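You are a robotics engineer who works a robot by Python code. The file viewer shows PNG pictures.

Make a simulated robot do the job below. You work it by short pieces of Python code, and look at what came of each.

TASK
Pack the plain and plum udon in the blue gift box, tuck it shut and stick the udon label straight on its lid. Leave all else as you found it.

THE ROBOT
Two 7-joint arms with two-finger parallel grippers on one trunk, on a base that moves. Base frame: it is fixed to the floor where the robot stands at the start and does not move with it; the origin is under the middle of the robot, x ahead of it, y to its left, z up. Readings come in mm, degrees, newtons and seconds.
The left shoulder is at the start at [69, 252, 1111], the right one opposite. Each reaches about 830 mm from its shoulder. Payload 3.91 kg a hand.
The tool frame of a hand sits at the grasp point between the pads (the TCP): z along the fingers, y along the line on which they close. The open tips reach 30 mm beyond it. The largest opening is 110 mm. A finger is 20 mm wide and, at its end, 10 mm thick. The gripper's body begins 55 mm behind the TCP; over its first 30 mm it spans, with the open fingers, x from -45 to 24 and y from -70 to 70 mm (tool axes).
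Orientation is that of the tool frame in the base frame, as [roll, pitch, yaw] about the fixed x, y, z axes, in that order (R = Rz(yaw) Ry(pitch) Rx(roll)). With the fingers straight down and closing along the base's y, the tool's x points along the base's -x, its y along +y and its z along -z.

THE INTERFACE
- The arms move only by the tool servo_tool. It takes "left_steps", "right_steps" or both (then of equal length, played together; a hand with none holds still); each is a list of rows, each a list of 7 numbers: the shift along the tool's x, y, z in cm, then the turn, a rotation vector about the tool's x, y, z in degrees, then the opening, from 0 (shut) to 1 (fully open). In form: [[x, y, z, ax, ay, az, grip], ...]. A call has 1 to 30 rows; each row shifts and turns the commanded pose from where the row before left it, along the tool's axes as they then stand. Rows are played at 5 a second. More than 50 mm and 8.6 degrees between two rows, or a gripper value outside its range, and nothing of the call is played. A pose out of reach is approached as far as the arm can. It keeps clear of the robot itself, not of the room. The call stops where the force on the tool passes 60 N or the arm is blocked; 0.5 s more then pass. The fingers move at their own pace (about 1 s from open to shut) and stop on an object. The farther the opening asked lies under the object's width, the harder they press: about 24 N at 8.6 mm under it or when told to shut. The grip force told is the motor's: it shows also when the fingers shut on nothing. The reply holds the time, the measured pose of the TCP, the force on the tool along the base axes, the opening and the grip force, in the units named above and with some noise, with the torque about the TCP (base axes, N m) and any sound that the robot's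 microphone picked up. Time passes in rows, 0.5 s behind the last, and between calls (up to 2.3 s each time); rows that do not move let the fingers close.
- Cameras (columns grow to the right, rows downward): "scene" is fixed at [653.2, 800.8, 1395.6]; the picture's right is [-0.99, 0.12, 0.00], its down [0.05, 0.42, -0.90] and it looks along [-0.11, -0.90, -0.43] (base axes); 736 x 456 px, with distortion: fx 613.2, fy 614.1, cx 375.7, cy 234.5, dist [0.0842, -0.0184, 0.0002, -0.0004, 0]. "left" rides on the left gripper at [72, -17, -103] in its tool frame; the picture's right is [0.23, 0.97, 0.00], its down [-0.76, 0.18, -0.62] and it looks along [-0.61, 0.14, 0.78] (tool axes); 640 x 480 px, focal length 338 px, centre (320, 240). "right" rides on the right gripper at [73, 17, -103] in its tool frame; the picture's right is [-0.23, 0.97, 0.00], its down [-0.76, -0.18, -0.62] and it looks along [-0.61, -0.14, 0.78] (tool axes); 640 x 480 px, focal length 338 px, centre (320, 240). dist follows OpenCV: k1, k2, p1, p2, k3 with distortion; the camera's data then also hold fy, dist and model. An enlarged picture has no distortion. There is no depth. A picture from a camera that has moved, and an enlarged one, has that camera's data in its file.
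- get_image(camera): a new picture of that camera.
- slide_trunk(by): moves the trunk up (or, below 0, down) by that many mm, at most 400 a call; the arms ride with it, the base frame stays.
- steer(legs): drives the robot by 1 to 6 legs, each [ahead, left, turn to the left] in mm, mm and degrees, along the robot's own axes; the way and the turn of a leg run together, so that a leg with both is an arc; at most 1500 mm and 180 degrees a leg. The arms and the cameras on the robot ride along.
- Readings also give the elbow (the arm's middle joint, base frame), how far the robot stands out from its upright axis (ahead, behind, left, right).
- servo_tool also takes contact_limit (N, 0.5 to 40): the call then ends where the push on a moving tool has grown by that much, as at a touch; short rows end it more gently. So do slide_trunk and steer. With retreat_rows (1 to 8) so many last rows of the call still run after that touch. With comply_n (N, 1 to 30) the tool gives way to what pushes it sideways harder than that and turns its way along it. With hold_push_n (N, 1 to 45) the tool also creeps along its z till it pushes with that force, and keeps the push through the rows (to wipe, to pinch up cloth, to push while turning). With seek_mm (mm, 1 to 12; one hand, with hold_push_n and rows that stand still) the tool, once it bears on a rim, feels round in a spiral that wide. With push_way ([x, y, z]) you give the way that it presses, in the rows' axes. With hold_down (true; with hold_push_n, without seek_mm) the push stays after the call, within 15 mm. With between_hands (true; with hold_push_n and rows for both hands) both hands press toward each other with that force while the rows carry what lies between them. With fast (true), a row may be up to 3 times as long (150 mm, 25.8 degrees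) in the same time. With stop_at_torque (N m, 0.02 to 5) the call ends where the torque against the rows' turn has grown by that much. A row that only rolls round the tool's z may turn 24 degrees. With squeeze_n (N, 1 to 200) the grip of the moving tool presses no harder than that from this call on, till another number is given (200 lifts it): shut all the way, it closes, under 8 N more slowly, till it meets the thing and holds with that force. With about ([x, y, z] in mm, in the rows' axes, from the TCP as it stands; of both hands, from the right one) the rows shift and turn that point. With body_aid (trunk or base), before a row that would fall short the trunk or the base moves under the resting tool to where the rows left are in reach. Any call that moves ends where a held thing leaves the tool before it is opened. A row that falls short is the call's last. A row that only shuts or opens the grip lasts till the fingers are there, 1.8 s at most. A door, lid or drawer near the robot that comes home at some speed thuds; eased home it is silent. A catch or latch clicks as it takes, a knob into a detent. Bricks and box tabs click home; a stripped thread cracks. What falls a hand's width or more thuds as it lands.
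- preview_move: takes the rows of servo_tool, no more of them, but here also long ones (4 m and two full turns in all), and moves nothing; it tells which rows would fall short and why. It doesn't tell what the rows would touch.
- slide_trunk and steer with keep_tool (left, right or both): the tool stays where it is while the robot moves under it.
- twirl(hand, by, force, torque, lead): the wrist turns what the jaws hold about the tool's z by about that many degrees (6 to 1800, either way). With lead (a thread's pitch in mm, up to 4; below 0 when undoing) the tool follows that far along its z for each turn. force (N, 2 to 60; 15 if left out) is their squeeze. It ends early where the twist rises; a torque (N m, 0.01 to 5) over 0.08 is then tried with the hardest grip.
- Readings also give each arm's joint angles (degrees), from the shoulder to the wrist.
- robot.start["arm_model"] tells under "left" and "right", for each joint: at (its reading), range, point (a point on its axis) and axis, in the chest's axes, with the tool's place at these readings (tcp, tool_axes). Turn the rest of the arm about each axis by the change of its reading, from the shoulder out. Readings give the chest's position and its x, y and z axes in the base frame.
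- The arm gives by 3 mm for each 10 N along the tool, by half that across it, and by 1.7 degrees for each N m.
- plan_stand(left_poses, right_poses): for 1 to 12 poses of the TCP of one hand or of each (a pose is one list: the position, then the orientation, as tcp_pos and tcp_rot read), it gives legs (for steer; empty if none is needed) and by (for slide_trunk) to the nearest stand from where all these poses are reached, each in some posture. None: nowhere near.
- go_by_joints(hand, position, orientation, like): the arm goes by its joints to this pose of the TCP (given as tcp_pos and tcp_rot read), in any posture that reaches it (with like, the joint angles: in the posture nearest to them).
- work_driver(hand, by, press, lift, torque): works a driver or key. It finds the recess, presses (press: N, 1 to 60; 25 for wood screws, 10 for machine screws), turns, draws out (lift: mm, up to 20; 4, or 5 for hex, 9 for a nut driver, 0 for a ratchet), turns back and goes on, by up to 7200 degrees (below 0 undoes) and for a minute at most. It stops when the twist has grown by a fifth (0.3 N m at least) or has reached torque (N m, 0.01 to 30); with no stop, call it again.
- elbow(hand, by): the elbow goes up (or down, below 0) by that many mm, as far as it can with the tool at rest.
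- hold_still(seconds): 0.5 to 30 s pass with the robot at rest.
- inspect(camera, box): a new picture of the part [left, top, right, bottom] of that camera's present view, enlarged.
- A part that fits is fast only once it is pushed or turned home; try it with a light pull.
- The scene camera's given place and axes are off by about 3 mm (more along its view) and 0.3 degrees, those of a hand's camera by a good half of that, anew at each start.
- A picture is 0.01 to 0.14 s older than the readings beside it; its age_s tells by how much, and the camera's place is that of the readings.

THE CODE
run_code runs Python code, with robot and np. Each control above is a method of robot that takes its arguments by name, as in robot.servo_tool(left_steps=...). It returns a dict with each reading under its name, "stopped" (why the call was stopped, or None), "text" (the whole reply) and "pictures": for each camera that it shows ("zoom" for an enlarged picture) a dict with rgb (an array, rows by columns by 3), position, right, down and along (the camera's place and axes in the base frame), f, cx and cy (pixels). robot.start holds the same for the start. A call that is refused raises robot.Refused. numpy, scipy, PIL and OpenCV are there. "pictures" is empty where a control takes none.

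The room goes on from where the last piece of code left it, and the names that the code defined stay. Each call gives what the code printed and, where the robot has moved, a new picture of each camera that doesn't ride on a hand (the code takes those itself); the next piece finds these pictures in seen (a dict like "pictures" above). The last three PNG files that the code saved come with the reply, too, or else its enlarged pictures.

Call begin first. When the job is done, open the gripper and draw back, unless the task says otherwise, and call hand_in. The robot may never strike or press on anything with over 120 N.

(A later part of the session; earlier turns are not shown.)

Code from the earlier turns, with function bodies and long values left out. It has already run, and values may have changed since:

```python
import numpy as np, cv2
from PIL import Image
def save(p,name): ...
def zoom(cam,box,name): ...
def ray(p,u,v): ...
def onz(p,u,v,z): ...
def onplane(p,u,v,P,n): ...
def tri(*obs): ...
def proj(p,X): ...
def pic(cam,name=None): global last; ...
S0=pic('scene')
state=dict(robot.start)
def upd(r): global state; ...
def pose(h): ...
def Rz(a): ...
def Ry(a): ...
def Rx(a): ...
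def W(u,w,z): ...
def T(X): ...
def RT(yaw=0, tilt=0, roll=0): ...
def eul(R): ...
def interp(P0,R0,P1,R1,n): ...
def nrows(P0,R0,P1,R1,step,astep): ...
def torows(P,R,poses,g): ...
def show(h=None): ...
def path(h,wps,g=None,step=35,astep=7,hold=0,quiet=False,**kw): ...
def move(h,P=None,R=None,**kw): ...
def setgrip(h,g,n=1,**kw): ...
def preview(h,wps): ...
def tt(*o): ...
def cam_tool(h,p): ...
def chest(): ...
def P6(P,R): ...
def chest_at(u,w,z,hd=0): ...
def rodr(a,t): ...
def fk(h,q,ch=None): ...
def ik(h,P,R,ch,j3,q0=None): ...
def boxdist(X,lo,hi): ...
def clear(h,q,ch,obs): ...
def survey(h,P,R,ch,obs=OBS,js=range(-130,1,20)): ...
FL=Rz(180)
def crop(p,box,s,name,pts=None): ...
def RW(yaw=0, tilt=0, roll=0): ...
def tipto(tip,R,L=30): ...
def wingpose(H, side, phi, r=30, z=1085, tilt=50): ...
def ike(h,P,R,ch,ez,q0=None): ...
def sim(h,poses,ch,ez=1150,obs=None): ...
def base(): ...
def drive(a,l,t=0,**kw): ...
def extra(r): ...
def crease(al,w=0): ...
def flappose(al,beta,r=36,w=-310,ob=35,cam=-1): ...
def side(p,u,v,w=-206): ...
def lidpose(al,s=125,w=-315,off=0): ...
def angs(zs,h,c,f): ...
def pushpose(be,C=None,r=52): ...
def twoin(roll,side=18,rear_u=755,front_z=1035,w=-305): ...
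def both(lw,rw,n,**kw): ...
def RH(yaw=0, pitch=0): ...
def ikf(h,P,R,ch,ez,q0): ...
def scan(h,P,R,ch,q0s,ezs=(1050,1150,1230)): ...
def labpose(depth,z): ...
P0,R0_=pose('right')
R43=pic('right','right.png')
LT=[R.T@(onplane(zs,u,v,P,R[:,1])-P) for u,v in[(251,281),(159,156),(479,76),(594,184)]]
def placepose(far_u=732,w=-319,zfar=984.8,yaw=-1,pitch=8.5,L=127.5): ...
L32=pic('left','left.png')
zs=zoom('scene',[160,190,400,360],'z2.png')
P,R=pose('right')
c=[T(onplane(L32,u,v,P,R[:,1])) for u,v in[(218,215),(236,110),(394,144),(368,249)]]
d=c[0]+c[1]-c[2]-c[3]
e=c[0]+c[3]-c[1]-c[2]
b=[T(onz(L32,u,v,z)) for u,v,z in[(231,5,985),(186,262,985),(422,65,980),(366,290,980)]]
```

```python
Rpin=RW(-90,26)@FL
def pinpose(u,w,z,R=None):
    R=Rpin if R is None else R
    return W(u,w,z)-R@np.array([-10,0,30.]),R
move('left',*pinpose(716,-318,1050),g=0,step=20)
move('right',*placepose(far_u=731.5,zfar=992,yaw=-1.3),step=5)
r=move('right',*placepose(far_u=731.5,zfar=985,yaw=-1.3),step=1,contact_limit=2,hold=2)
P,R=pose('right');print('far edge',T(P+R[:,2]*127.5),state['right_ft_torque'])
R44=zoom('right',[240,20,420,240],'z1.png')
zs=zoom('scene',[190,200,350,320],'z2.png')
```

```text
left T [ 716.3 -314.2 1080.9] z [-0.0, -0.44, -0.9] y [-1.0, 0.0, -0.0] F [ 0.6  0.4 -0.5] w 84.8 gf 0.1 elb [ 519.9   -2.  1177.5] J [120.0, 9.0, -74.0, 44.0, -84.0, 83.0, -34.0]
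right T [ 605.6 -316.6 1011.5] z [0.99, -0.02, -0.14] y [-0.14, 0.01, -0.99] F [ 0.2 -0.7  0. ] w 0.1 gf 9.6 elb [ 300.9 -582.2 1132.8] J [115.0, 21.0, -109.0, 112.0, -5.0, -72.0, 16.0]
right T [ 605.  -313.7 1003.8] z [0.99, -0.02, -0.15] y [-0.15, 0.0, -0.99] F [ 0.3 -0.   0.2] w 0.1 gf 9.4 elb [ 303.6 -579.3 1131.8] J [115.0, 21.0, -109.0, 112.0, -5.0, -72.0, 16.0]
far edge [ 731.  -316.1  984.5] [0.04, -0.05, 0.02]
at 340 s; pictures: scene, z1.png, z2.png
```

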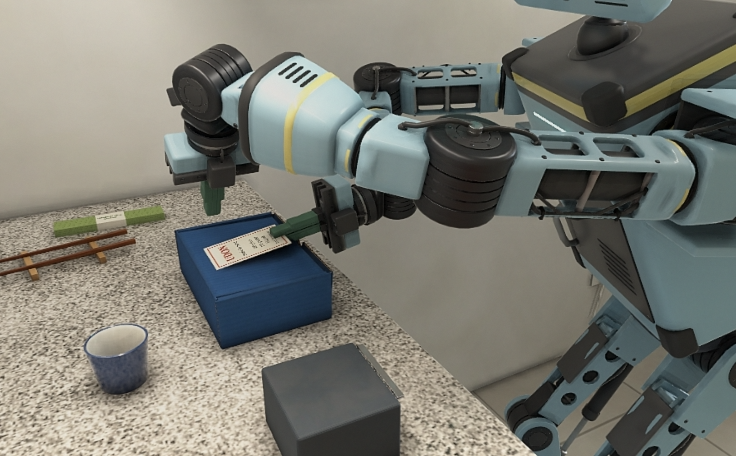

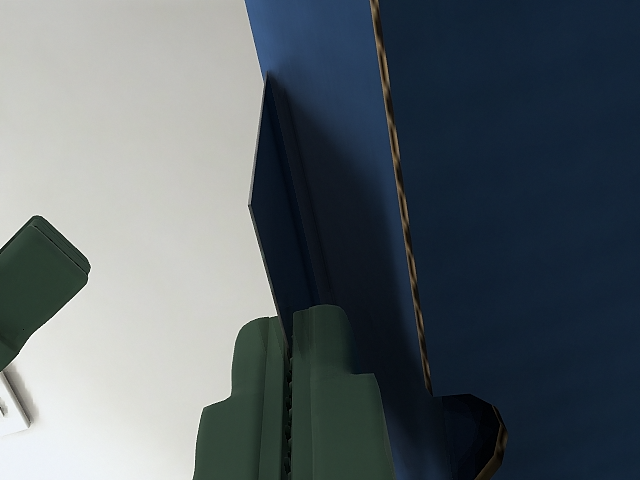

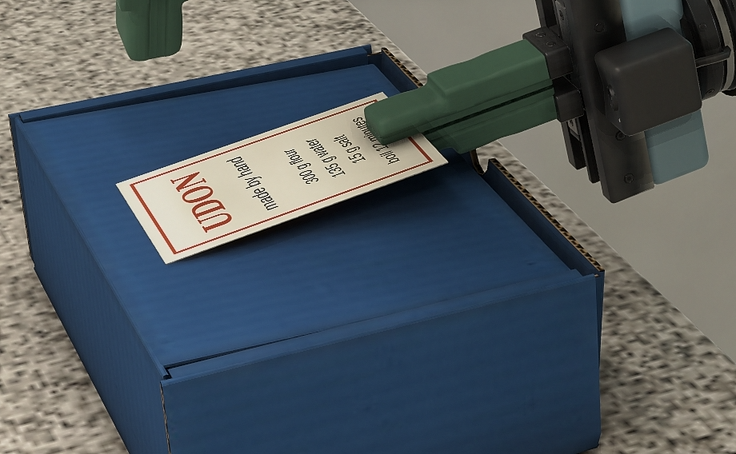

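```python
move('left',*pinpose(725,-317,1000),step=12)
r=move('left',*pinpose(725,-317,980),step=1,contact_limit=2.0)
P,R=pose('left');print('pin',T(P+R@np.array([-10,0,30.])));show('right')
R44=zoom('right',[240,20,420,240],'z1.png')
zs=zoom('scene',[190,200,350,320],'z2.png')
```

```text
left T [ 726.8 -313.3 1033.1] z [0.0, -0.44, -0.9] y [-1.0, -0.0, -0.0] F [ 0.1  0.6 -0.1] w 0.0 gf 11.7 elb [ 523.8   -2.3 1153.6] J [116.0, 9.0, -75.0, 45.0, -86.0, 79.0, -36.0]
  >> stopped in row 15 (left hand): the force on the tool changed by as much as was asked; the commanded pose now lies on the row's line, as far along as the tool got []
left T [ 723.8 -314.3 1019.5] z [0.0, -0.44, -0.9] y [-1.0, -0.0, -0.0] F [ 0.2 -1.2  1.5] w 0.0 gf 11.8 elb [ 529.     4.9 1145.8] J [114.0, 10.0, -76.0, 46.0, -86.0, 78.0, -35.0]
pin [ 723.8 -318.5  988.2]
right T [ 604.7 -313.5 1003.9] z [0.99, -0.02, -0.15] y [-0.15, 0.0, -0.99] F [-0.7  0.5  1. ] w 0.1 gf 8.9 elb [ 303.6 -579.3 1131.8] J [115.0, 21.0, -109.0, 112.0, -5.0, -72.0, 16.0]
at 345 s; pictures: scene, z1.png, z2.png
```

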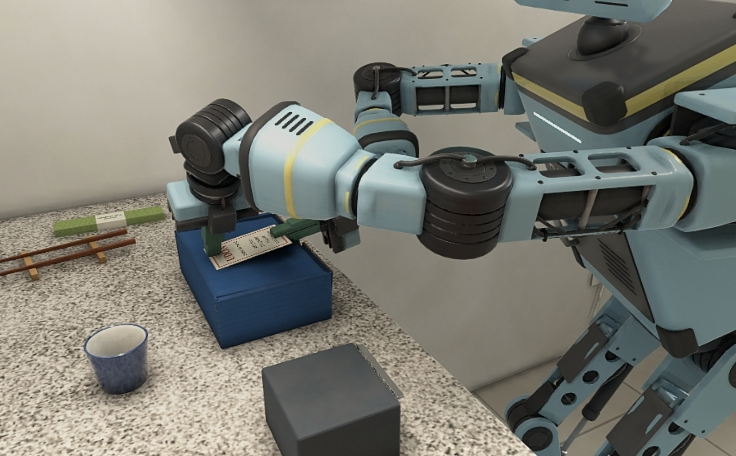

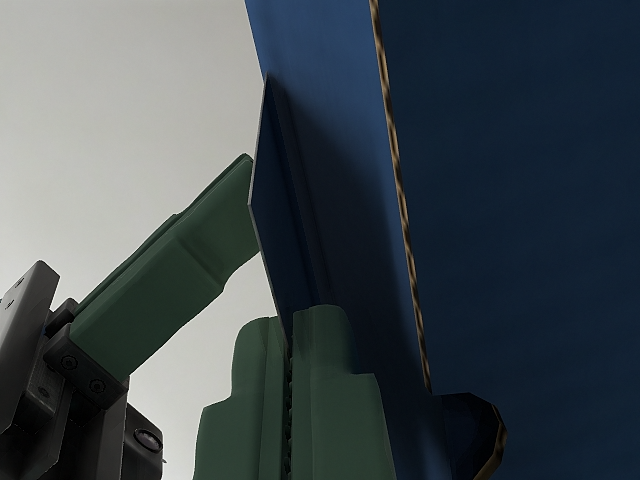

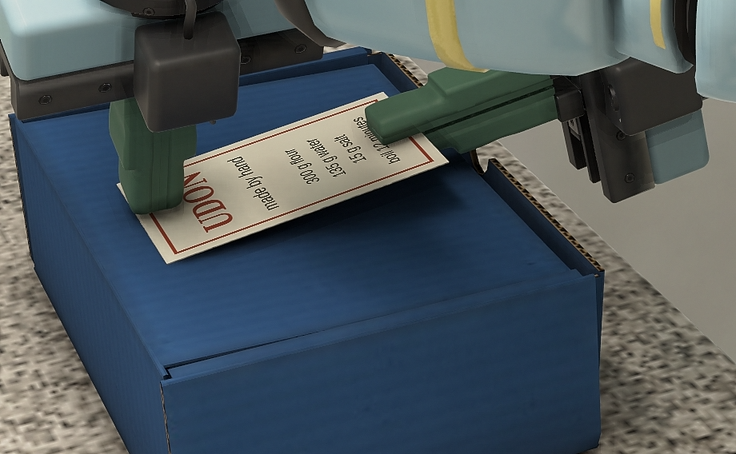

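```python
P,R=pose('left');pwl=(R.T@np.array([0,0,-1.])).tolist()
r=upd(robot.servo_tool(left_steps=[[0,0,0,0,0,0,0]]*5,hold_push_n=3,push_way=pwl,hold_down=True));extra(r);show()
setgrip('right',0.045,n=2)
zs=zoom('scene',[190,200,350,320],'z1.png')
P,R=pose('right')
r=path('right',[(P+W(-12,0,0.5),R),(P+W(-32,0,1.5),R)],step=2,hold=2);show('left')
R45=zoom('right',[240,20,420,240],'z3.png')
zs=zoom('scene',[190,200,350,320],'z2.png')
```

```text
left T [ 723.6 -314.4 1019.1] z [0.0, -0.44, -0.9] y [-1.0, -0.0, -0.0] F [1.3 0.3 3.9] w 0.0 gf 11.7 elb [ 529.     4.9 1145.8] J [114.0, 10.0, -76.0, 46.0, -86.0, 78.0, -35.0]
right T [ 604.6 -313.6 1003.9] z [0.99, -0.02, -0.15] y [-0.15, 0.0, -0.99] F [-0.8  0.1 -0.1] w 0.1 gf 8.2 elb [ 302.2 -579.5 1129.9] J [115.0, 21.0, -109.0, 112.0, -5.0, -72.0, 16.0]
right T [ 604.5 -313.6 1003.7] z [0.99, -0.02, -0.15] y [-0.15, 0.0, -0.99] F [ 0.7 -0.2 -0.8] w 4.1 gf 0.1 elb [ 302.2 -579.5 1129.9] J [115.0, 21.0, -109.0, 112.0, -5.0, -72.0, 16.0]
right T [ 573.6 -313.4 1004.4] z [0.99, -0.02, -0.15] y [-0.15, 0.0, -0.99] F [0.5 0.7 0. ] w 4.0 gf 0.0 elb [ 295.8 -591.3 1129.9] J [114.0, 23.0, -109.0, 118.0, -6.0, -77.0, 15.0]
left T [ 724.1 -313.2 1017.3] z [0.0, -0.44, -0.9] y [-1.0, -0.0, -0.0] F [ 0.3 -0.   2.8] w 0.0 gf 11.8 elb [ 526.4    4.7 1146.4] J [114.0, 10.0, -76.0, 47.0, -86.0, 77.0, -35.0]
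at 351 s; pictures: scene, z1.png, z3.png, z2.png
```

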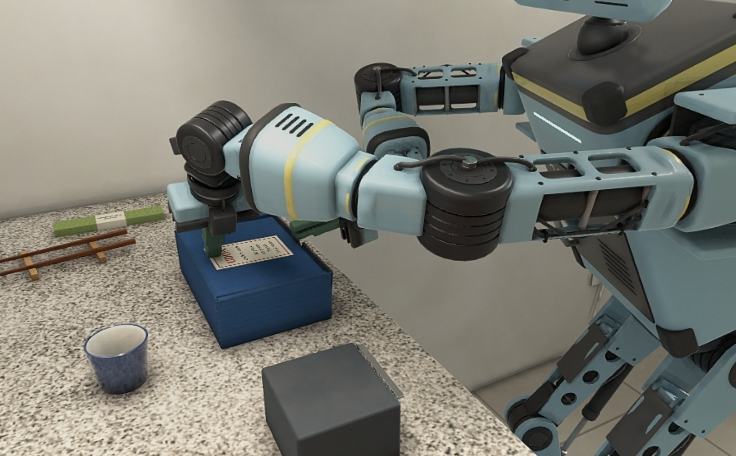

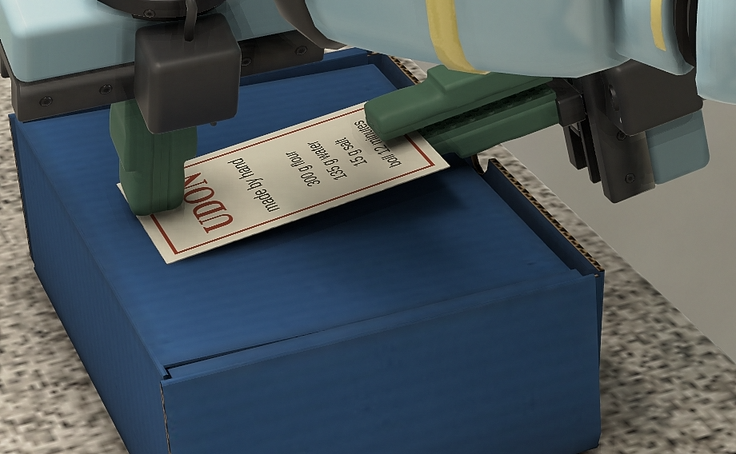

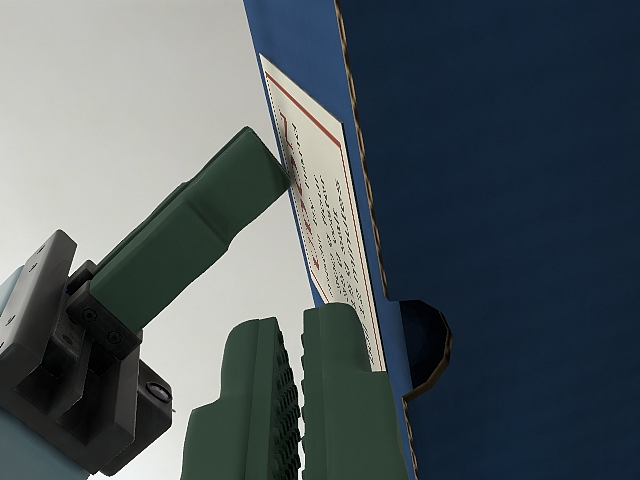

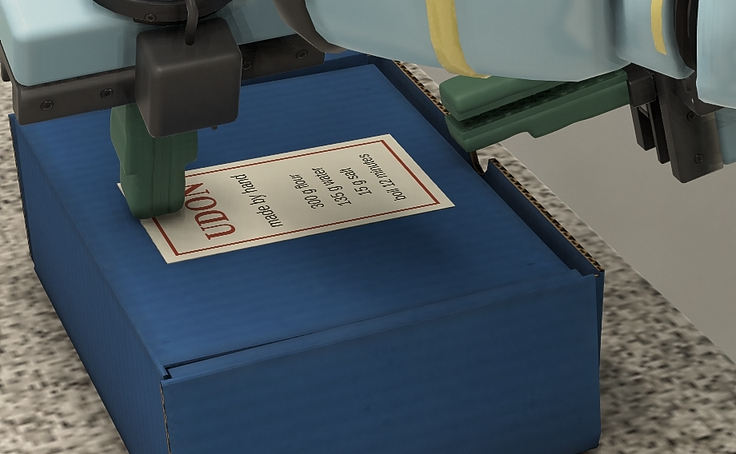

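```python
P,R=pose('right')
path('right',[(P+W(-20,0,25),R),(W(545,-400,1075),RH(20,25)@FL)],step=12)
def press(u,w,f=6,n=6):
    z=983+(u-656)*0.033
    P,R=pose('left')
    path('left',[(P+W(0,0,10),R),pinpose(u,w,z+10),pinpose(u,w,z+5)],step=12,quiet=True)
    move('left',*pinpose(u,w,z-5),step=1.5,contact_limit=2,quiet=True)
    P,R=pose('left');pw=(R.T@np.array([0,0,-1.])).tolist()
    r=upd(robot.servo_tool(left_steps=[[0,0,0,0,0,0,0]]*n,hold_push_n=f,push_way=pw));extra(r)
    P,R=pose('left');print('pressed at',T(P+R@np.array([-10,0,30.])),'F',T(state['left_ft_force']))
press(675,-317,6,9)
zs=zoom('scene',[190,200,350,320],'z2.png')
R46=pic('right','right.png')
```

```text
right T [ 545.5 -400.3 1076.9] z [0.85, 0.31, -0.42] y [-0.4, -0.14, -0.91] F [ 0.4 -0.5  0.3] w 4.0 gf 0.1 elb [ 176.6 -673.4 1237.9] J [140.0, 46.0, -117.0, 123.0, 31.0, -30.0, -10.0]
  >> stopped in row 5 (left hand): the force on the tool changed by as much as was asked; the commanded pose now lies on the row's line, as far along as the tool got []
pressed at [ 673.9 -317.7  984.1] F [0.2 0.3 4.5]
at 359 s; pictures: scene, z2.png, right.png
```

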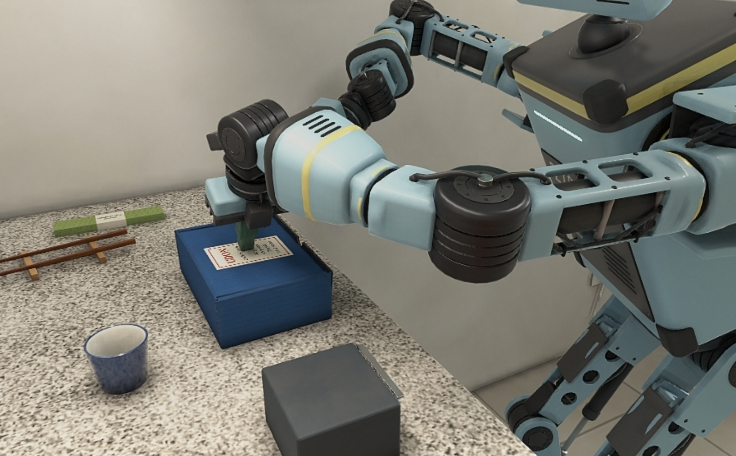

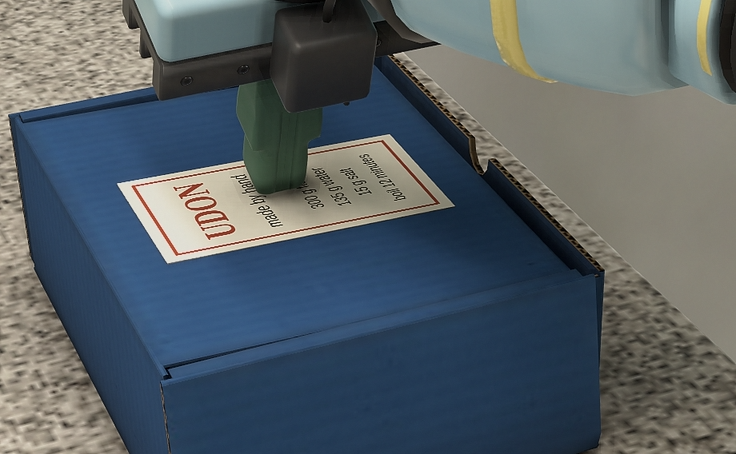

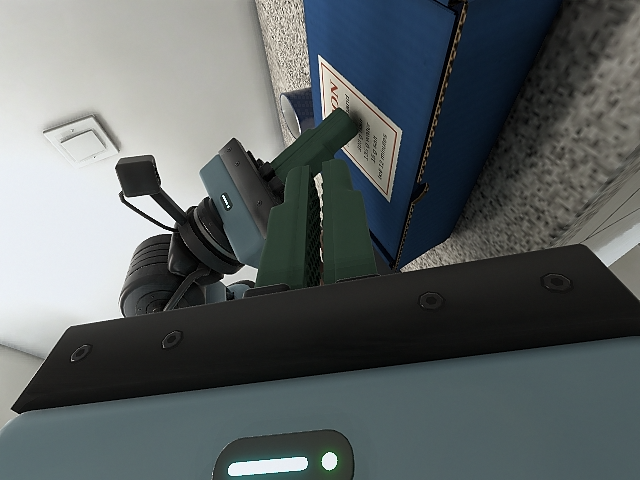

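```python
def extra(r):
    keys=('clock','left_','right_','trunk travel','robot x','stands out','chest ','left joints allow','right joints allow','stopped in','stops so far')
    t=[l for l in r['text'].split('\n') if not l.startswith(keys)]
    s=r['stopped'] if r['stopped'] and 'as much as was asked' not in r['stopped'] else None
    if t or s: print('  >>',s,t)
for du,dw in[(0,0),(-42,0),(-42,28),(0,28),(42,28),(42,0),(42,-28),(0,-28),(-42,-28)]:
    press(675+du+dw*0.023,-316.5+dw-du*0.023,8,8)
P,R=pose('left')
path('left',[(P+W(0,0,25),R),(W(672,-290,1130),RW(-90,30)@FL)],step=15)
setgrip('left',1,squeeze_n=200)
L33=pic('left','left.png')
zs=zoom('scene',[160,190,370,360],'z2.png')
```

```text
pressed at [ 676.4 -316.4  982.6] F [0.4 0.6 8. ]
pressed at [ 632.9 -316.4  981.5] F [-0.1  0.5  8.8]
pressed at [ 632.4 -287.5  982.7] F [-1.6  1.2  7.8]
pressed at [ 677.9 -288.8  983.8] F [0.4 0.9 8.1]
pressed at [ 716.8 -289.1  985.6] F [-0.3  0.9  8.1]
pressed at [ 715.7 -317.5  985.1] F [-0.7 -1.3  7.6]
pressed at [ 717.5 -345.3  984.6] F [-0.1 -0.1  7.9]
pressed at [ 675.3 -345.2  983. ] F [0.5 1.1 8.6]
pressed at [ 632.3 -343.6  982.4] F [-0.1  0.8  8. ]
left T [ 671.7 -290.3 1126.9] z [-0.01, -0.5, -0.87] y [-1.0, 0.0, 0.0] F [-0.3  0.2 -0.6] w 0.0 gf 12.0 elb [ 533.4   55.9 1182.3] J [120.0, 19.0, -70.0, 66.0, -84.0, 84.0, -22.0]
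left T [ 671.6 -289.7 1127.4] z [-0.0, -0.5, -0.87] y [-1.0, 0.0, 0.0] F [-0.1 -0.6 -0.4] w 109.7 gf 0.1 elb [ 534.6   57.1 1184.9] J [120.0, 19.0, -70.0, 66.0, -84.0, 84.0, -21.0]
at 403 s; pictures: scene, left.png, z2.png
```

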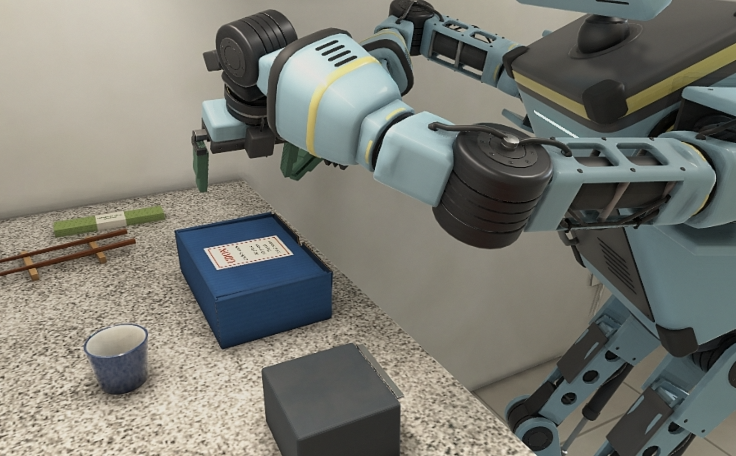

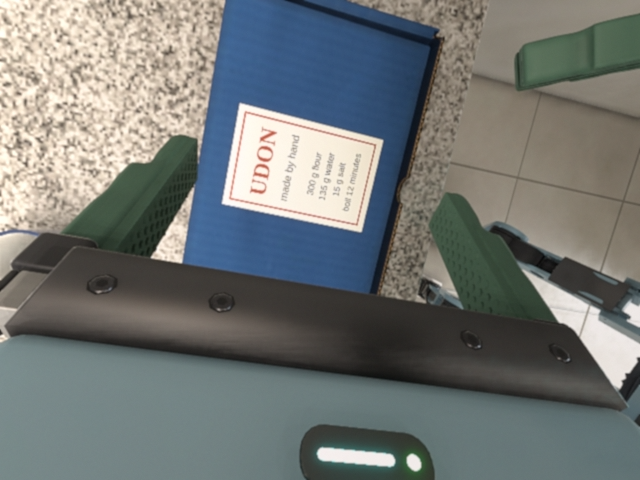

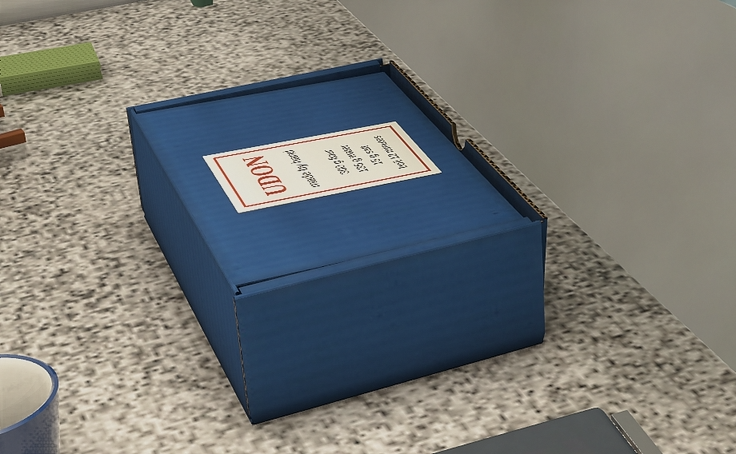

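```python
c=[T(onz(L33,u,v,z)) for u,v,z in[(222,204,985),(240,103,985),(383,140,981.5),(362,233,981.5)]];print(c,np.mean(c,0))
d=c[0]+c[1]-c[2]-c[3];print('label yaw',np.degrees(np.arctan2(d[1],d[0])))
b=[T(onz(L33,u,v,z)) for u,v,z in[(226,0,985),(182,262,985),(431,52,980),(370,290,980)]];print(b,'lid yaw',-np.degrees(np.arctan2(*(b[1]-b[0])[:2])),-np.degrees(np.arctan2(*(b[3]-b[2])[:2])))
A=zoom('scene',[170,200,350,350],'z1.png')
move('left',*pinpose(675,-316,1010),g=0,step=20);setgrip('left',0,n=1,squeeze_n=15)
press(675,-316,2,4)
P,R=pose('left');pw=(R.T@np.array([0,0,-1.])).tolist()
r=path('left',[(P+W(0,-4.5,0),R)],step=0.75,hold=2,hold_push_n=2,push_way=pw)
P,R=pose('left')
path('left',[(P+W(0,0,25),R),(W(672,-290,1130),RW(-90,30)@FL)],step=15)
B=zoom('scene',[170,200,350,350],'z2.png')
def shift(A,B,box):
    a=cv2.cvtColor(A['rgb'],cv2.COLOR_RGB2GRAY)[box[1]:box[3],box[0]:box[2]].astype(np.float32);b=cv2.cvtColor(B['rgb'],cv2.COLOR_RGB2GRAY)[box[1]:box[3],box[0]:box[2]].astype(np.float32)
    return np.round(cv2.phaseCorrelate(a,b,cv2.createHanningWindow(a.shape[::-1],cv2.CV_32F))[0],2).tolist()
print(A['rgb'].shape)
```

```text
[array([ 729.7, -277.5,  985. ]), array([ 728.4, -354. ,  985. ]), array([ 614.5, -352. ,  981.5]), array([ 614.8, -275.2,  981.5])] [ 671.9 -314.7  983.2]
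label yaw -1.0640254027881009
[array([ 748.9, -420. ,  985. ]), array([ 752.8, -226.8,  985. ]), array([ 591.6, -425.6,  980. ]), array([ 596.5, -227.6,  980. ])] lid yaw -1.1494182590732518 -1.407439395785281
left T [ 676.7 -313.1 1041.4] z [0.0, -0.44, -0.9] y [-1.0, 0.0, -0.0] F [-0.5 -0.8 -0.6] w 0.0 gf 19.0 elb [ 533.4   37.7 1144.3] J [115.0, 16.0, -74.0, 65.0, -88.0, 79.0, -22.0]
left T [ 676.7 -312.6 1041.6] z [0.0, -0.44, -0.9] y [-1.0, 0.0, -0.0] F [ 0.3 -0.  -0.3] w 0.0 gf 19.1 elb [ 533.4   37.7 1144.3] J [115.0, 16.0, -74.0, 65.0, -88.0, 79.0, -22.0]
pressed at [ 674.4 -314.2  983.3] F [-0.5 -1.1  2.1]
left T [ 675.  -316.1 1014.8] z [0.0, -0.43, -0.9] y [-1.0, -0.0, 0.0] F [-0.5  1.3  2.1] w 0.0 gf 18.7 elb [ 532.9   35.8 1130.4] J [113.0, 16.0, -75.0, 65.0, -90.0, 78.0, -22.0]
left T [ 669.9 -290.7 1131. ] z [0.0, -0.5, -0.87] y [-1.0, 0.0, -0.01] F [0.2 0.7 0.4] w 0.0 gf 18.7 elb [ 535.3   54.1 1178.1] J [121.0, 19.0, -69.0, 67.0, -84.0, 84.0, -21.0]
(454, 736, 3)
at 412 s; pictures: scene, z1.png, z2.png
```

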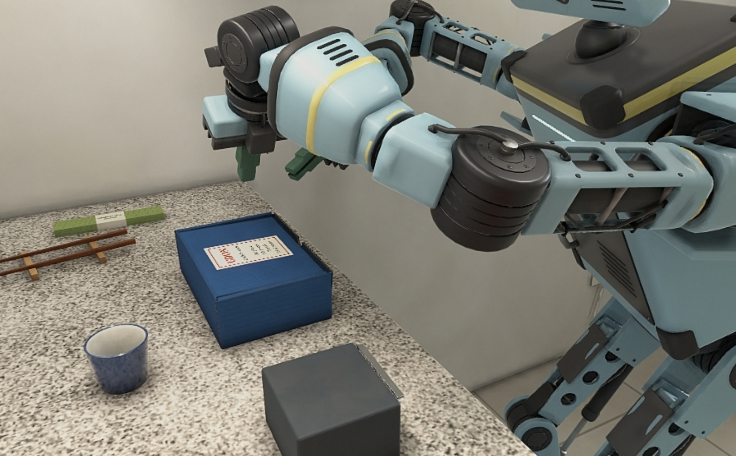

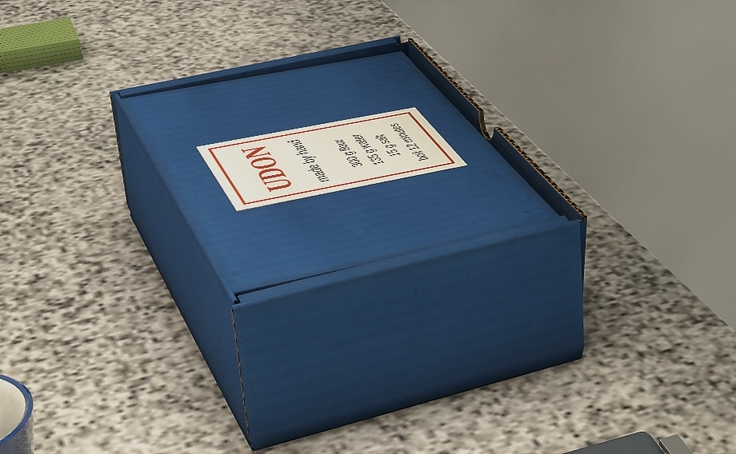

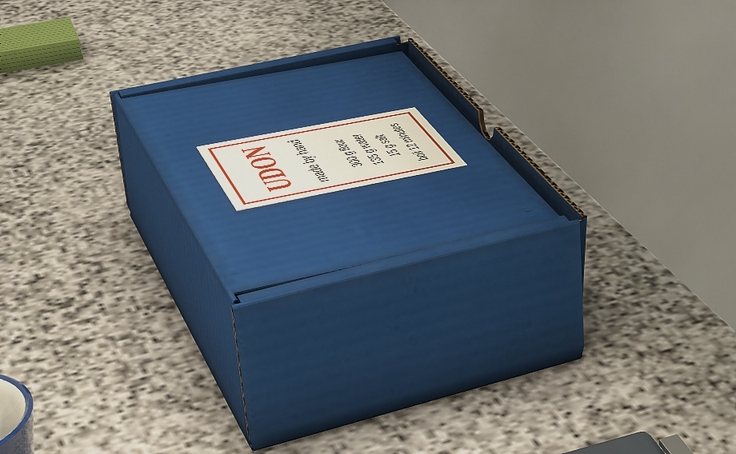

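```python
print('label shift px',shift(A,B,(180,90,480,230)),'box corner shift',shift(A,B,(190,250,320,450)))
path('left',[(W(600,-100,1190),RW(-70,20)@FL),(W(560,80,1220),RW(-50,15)@FL)],g=1)
move('right',W(520,-380,1160),RH(5,25)@FL,g=1)
setgrip('right',1,n=2,squeeze_n=200);setgrip('left',1,squeeze_n=200)
drive(-85,-10)
r=upd(robot.hold_still(seconds=15));extra(r)
S1=pic('scene')
C2=zoom('scene',[170,200,350,350],'z1.png')
print('box shift px after wait',shift(B,C2,(180,90,480,230)),shift(B,C2,(380,20,600,240)))
for n,bx in dict(green=(50,200,170,240),chop=(0,228,140,285),cup=(75,318,160,400),disp=(255,400,405,456)).items(): print(n,shift(S0,S1,bx))
Image.fromarray(np.vstack([S0['rgb'][80:,:480],S1['rgb'][80:,:480]])).save('z2.png')
```

```text
label shift px [-0.13, -0.04] box corner shift [0.42, 0.01]
left T [ 560.    80.6 1219.6] z [0.16, -0.2, -0.97] y [-0.77, -0.64, 0.01] F [ 0.6 -1.   0. ] w 109.5 gf 0.1 elb [ 429.7  330.8 1204.6] J [138.0, 70.0, -66.0, 109.0, -69.0, 114.0, 18.0]
right T [ 518.8 -379.8 1160.5] z [0.9, 0.08, -0.43] y [-0.43, -0.04, -0.9] F [-0.1 -0.4 -0.8] w 109.8 gf 0.1 elb [ 174.8 -646.  1296.2] J [152.0, 41.0, -110.0, 129.0, 46.0, -54.0, -2.0]
right T [ 519.  -379.8 1160.5] z [0.9, 0.08, -0.42] y [-0.42, -0.04, -0.91] F [-0.1  0.6  0.4] w 109.8 gf 0.1 elb [ 174.8 -646.  1296.2] J [152.0, 41.0, -110.0, 129.0, 46.0, -54.0, -3.0]
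left T [ 560.5   81.6 1220.1] z [0.16, -0.2, -0.97] y [-0.77, -0.64, 0.01] F [ 0.2  0.2 -0.6] w 109.5 gf 0.1 elb [ 428.   328.4 1209.6] J [138.0, 70.0, -66.0, 110.0, -69.0, 113.0, 17.0]
base T [ -28.7 -108.1] hd -19.7 trunk [-407.0, 107.0] out [573.0, 288.0, 628.0, 521.0] rightmost w -629 chest [  18.1 -122.1 1152.8]
left T [ 479.6  100.7 1219.8] z [0.16, -0.2, -0.97] y [-0.77, -0.64, 0.01] F [ 0.5  0.8 -0.6] w 109.5 gf 0.0 elb [ 342.8  350.3 1204.2] J [138.0, 70.0, -66.0, 110.0, -69.0, 113.0, 17.0]
right T [ 436.5 -360.3 1158.9] z [0.9, 0.08, -0.42] y [-0.42, -0.04, -0.91] F [ 0.5 -0.2 -0.9] w 109.8 gf 0.1 elb [  93.5 -627.9 1295.6] J [152.0, 41.0, -110.0, 129.0, 46.0, -54.0, -3.0]
box shift px after wait [-0.03, -0.01] [0.5, 0.52]
green [0.02, 0.08]
chop [-0.02, 0.01]
cup [-0.06, -0.07]
disp [-0.07, 0.13]
at 434 s; pictures: scene, z1.png, z2.png
```

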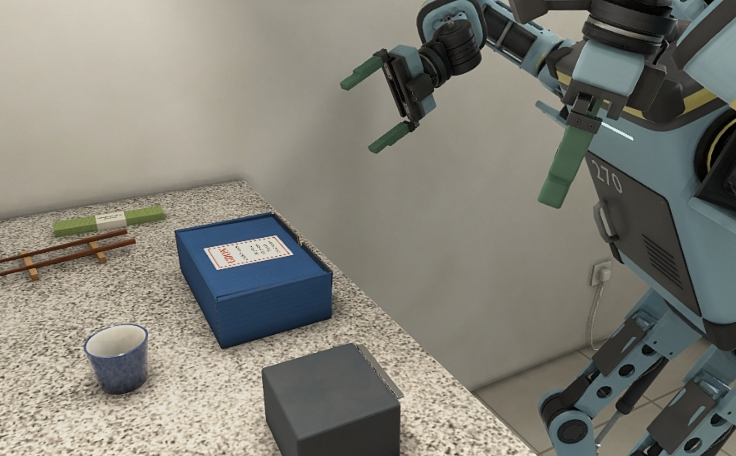

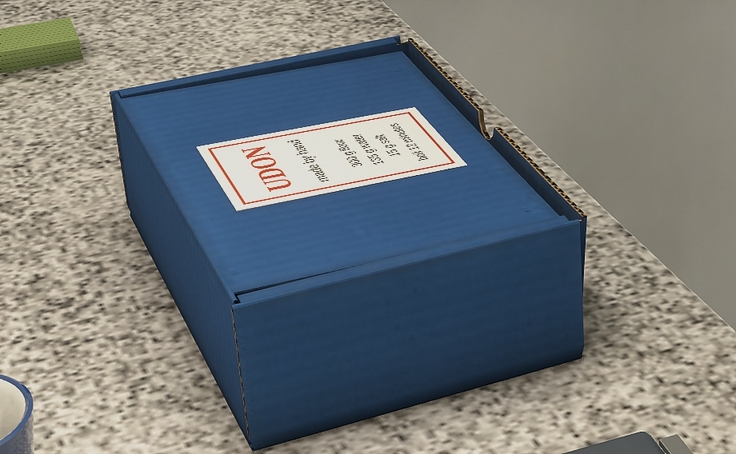

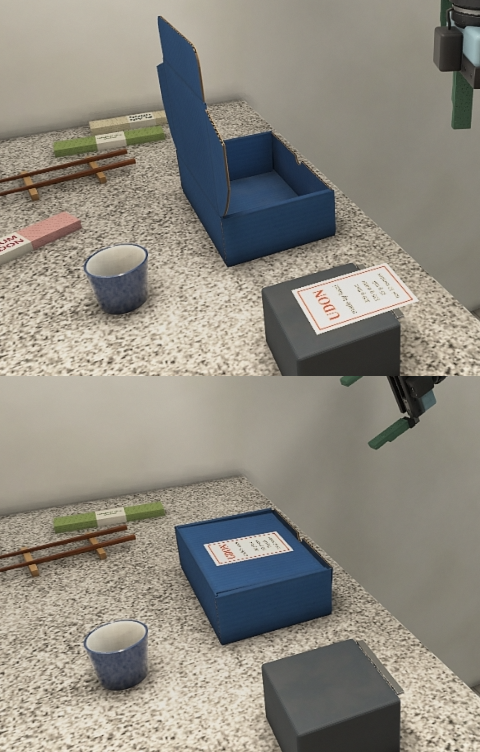

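Request:
hand_in()

```text
Handed in.
```

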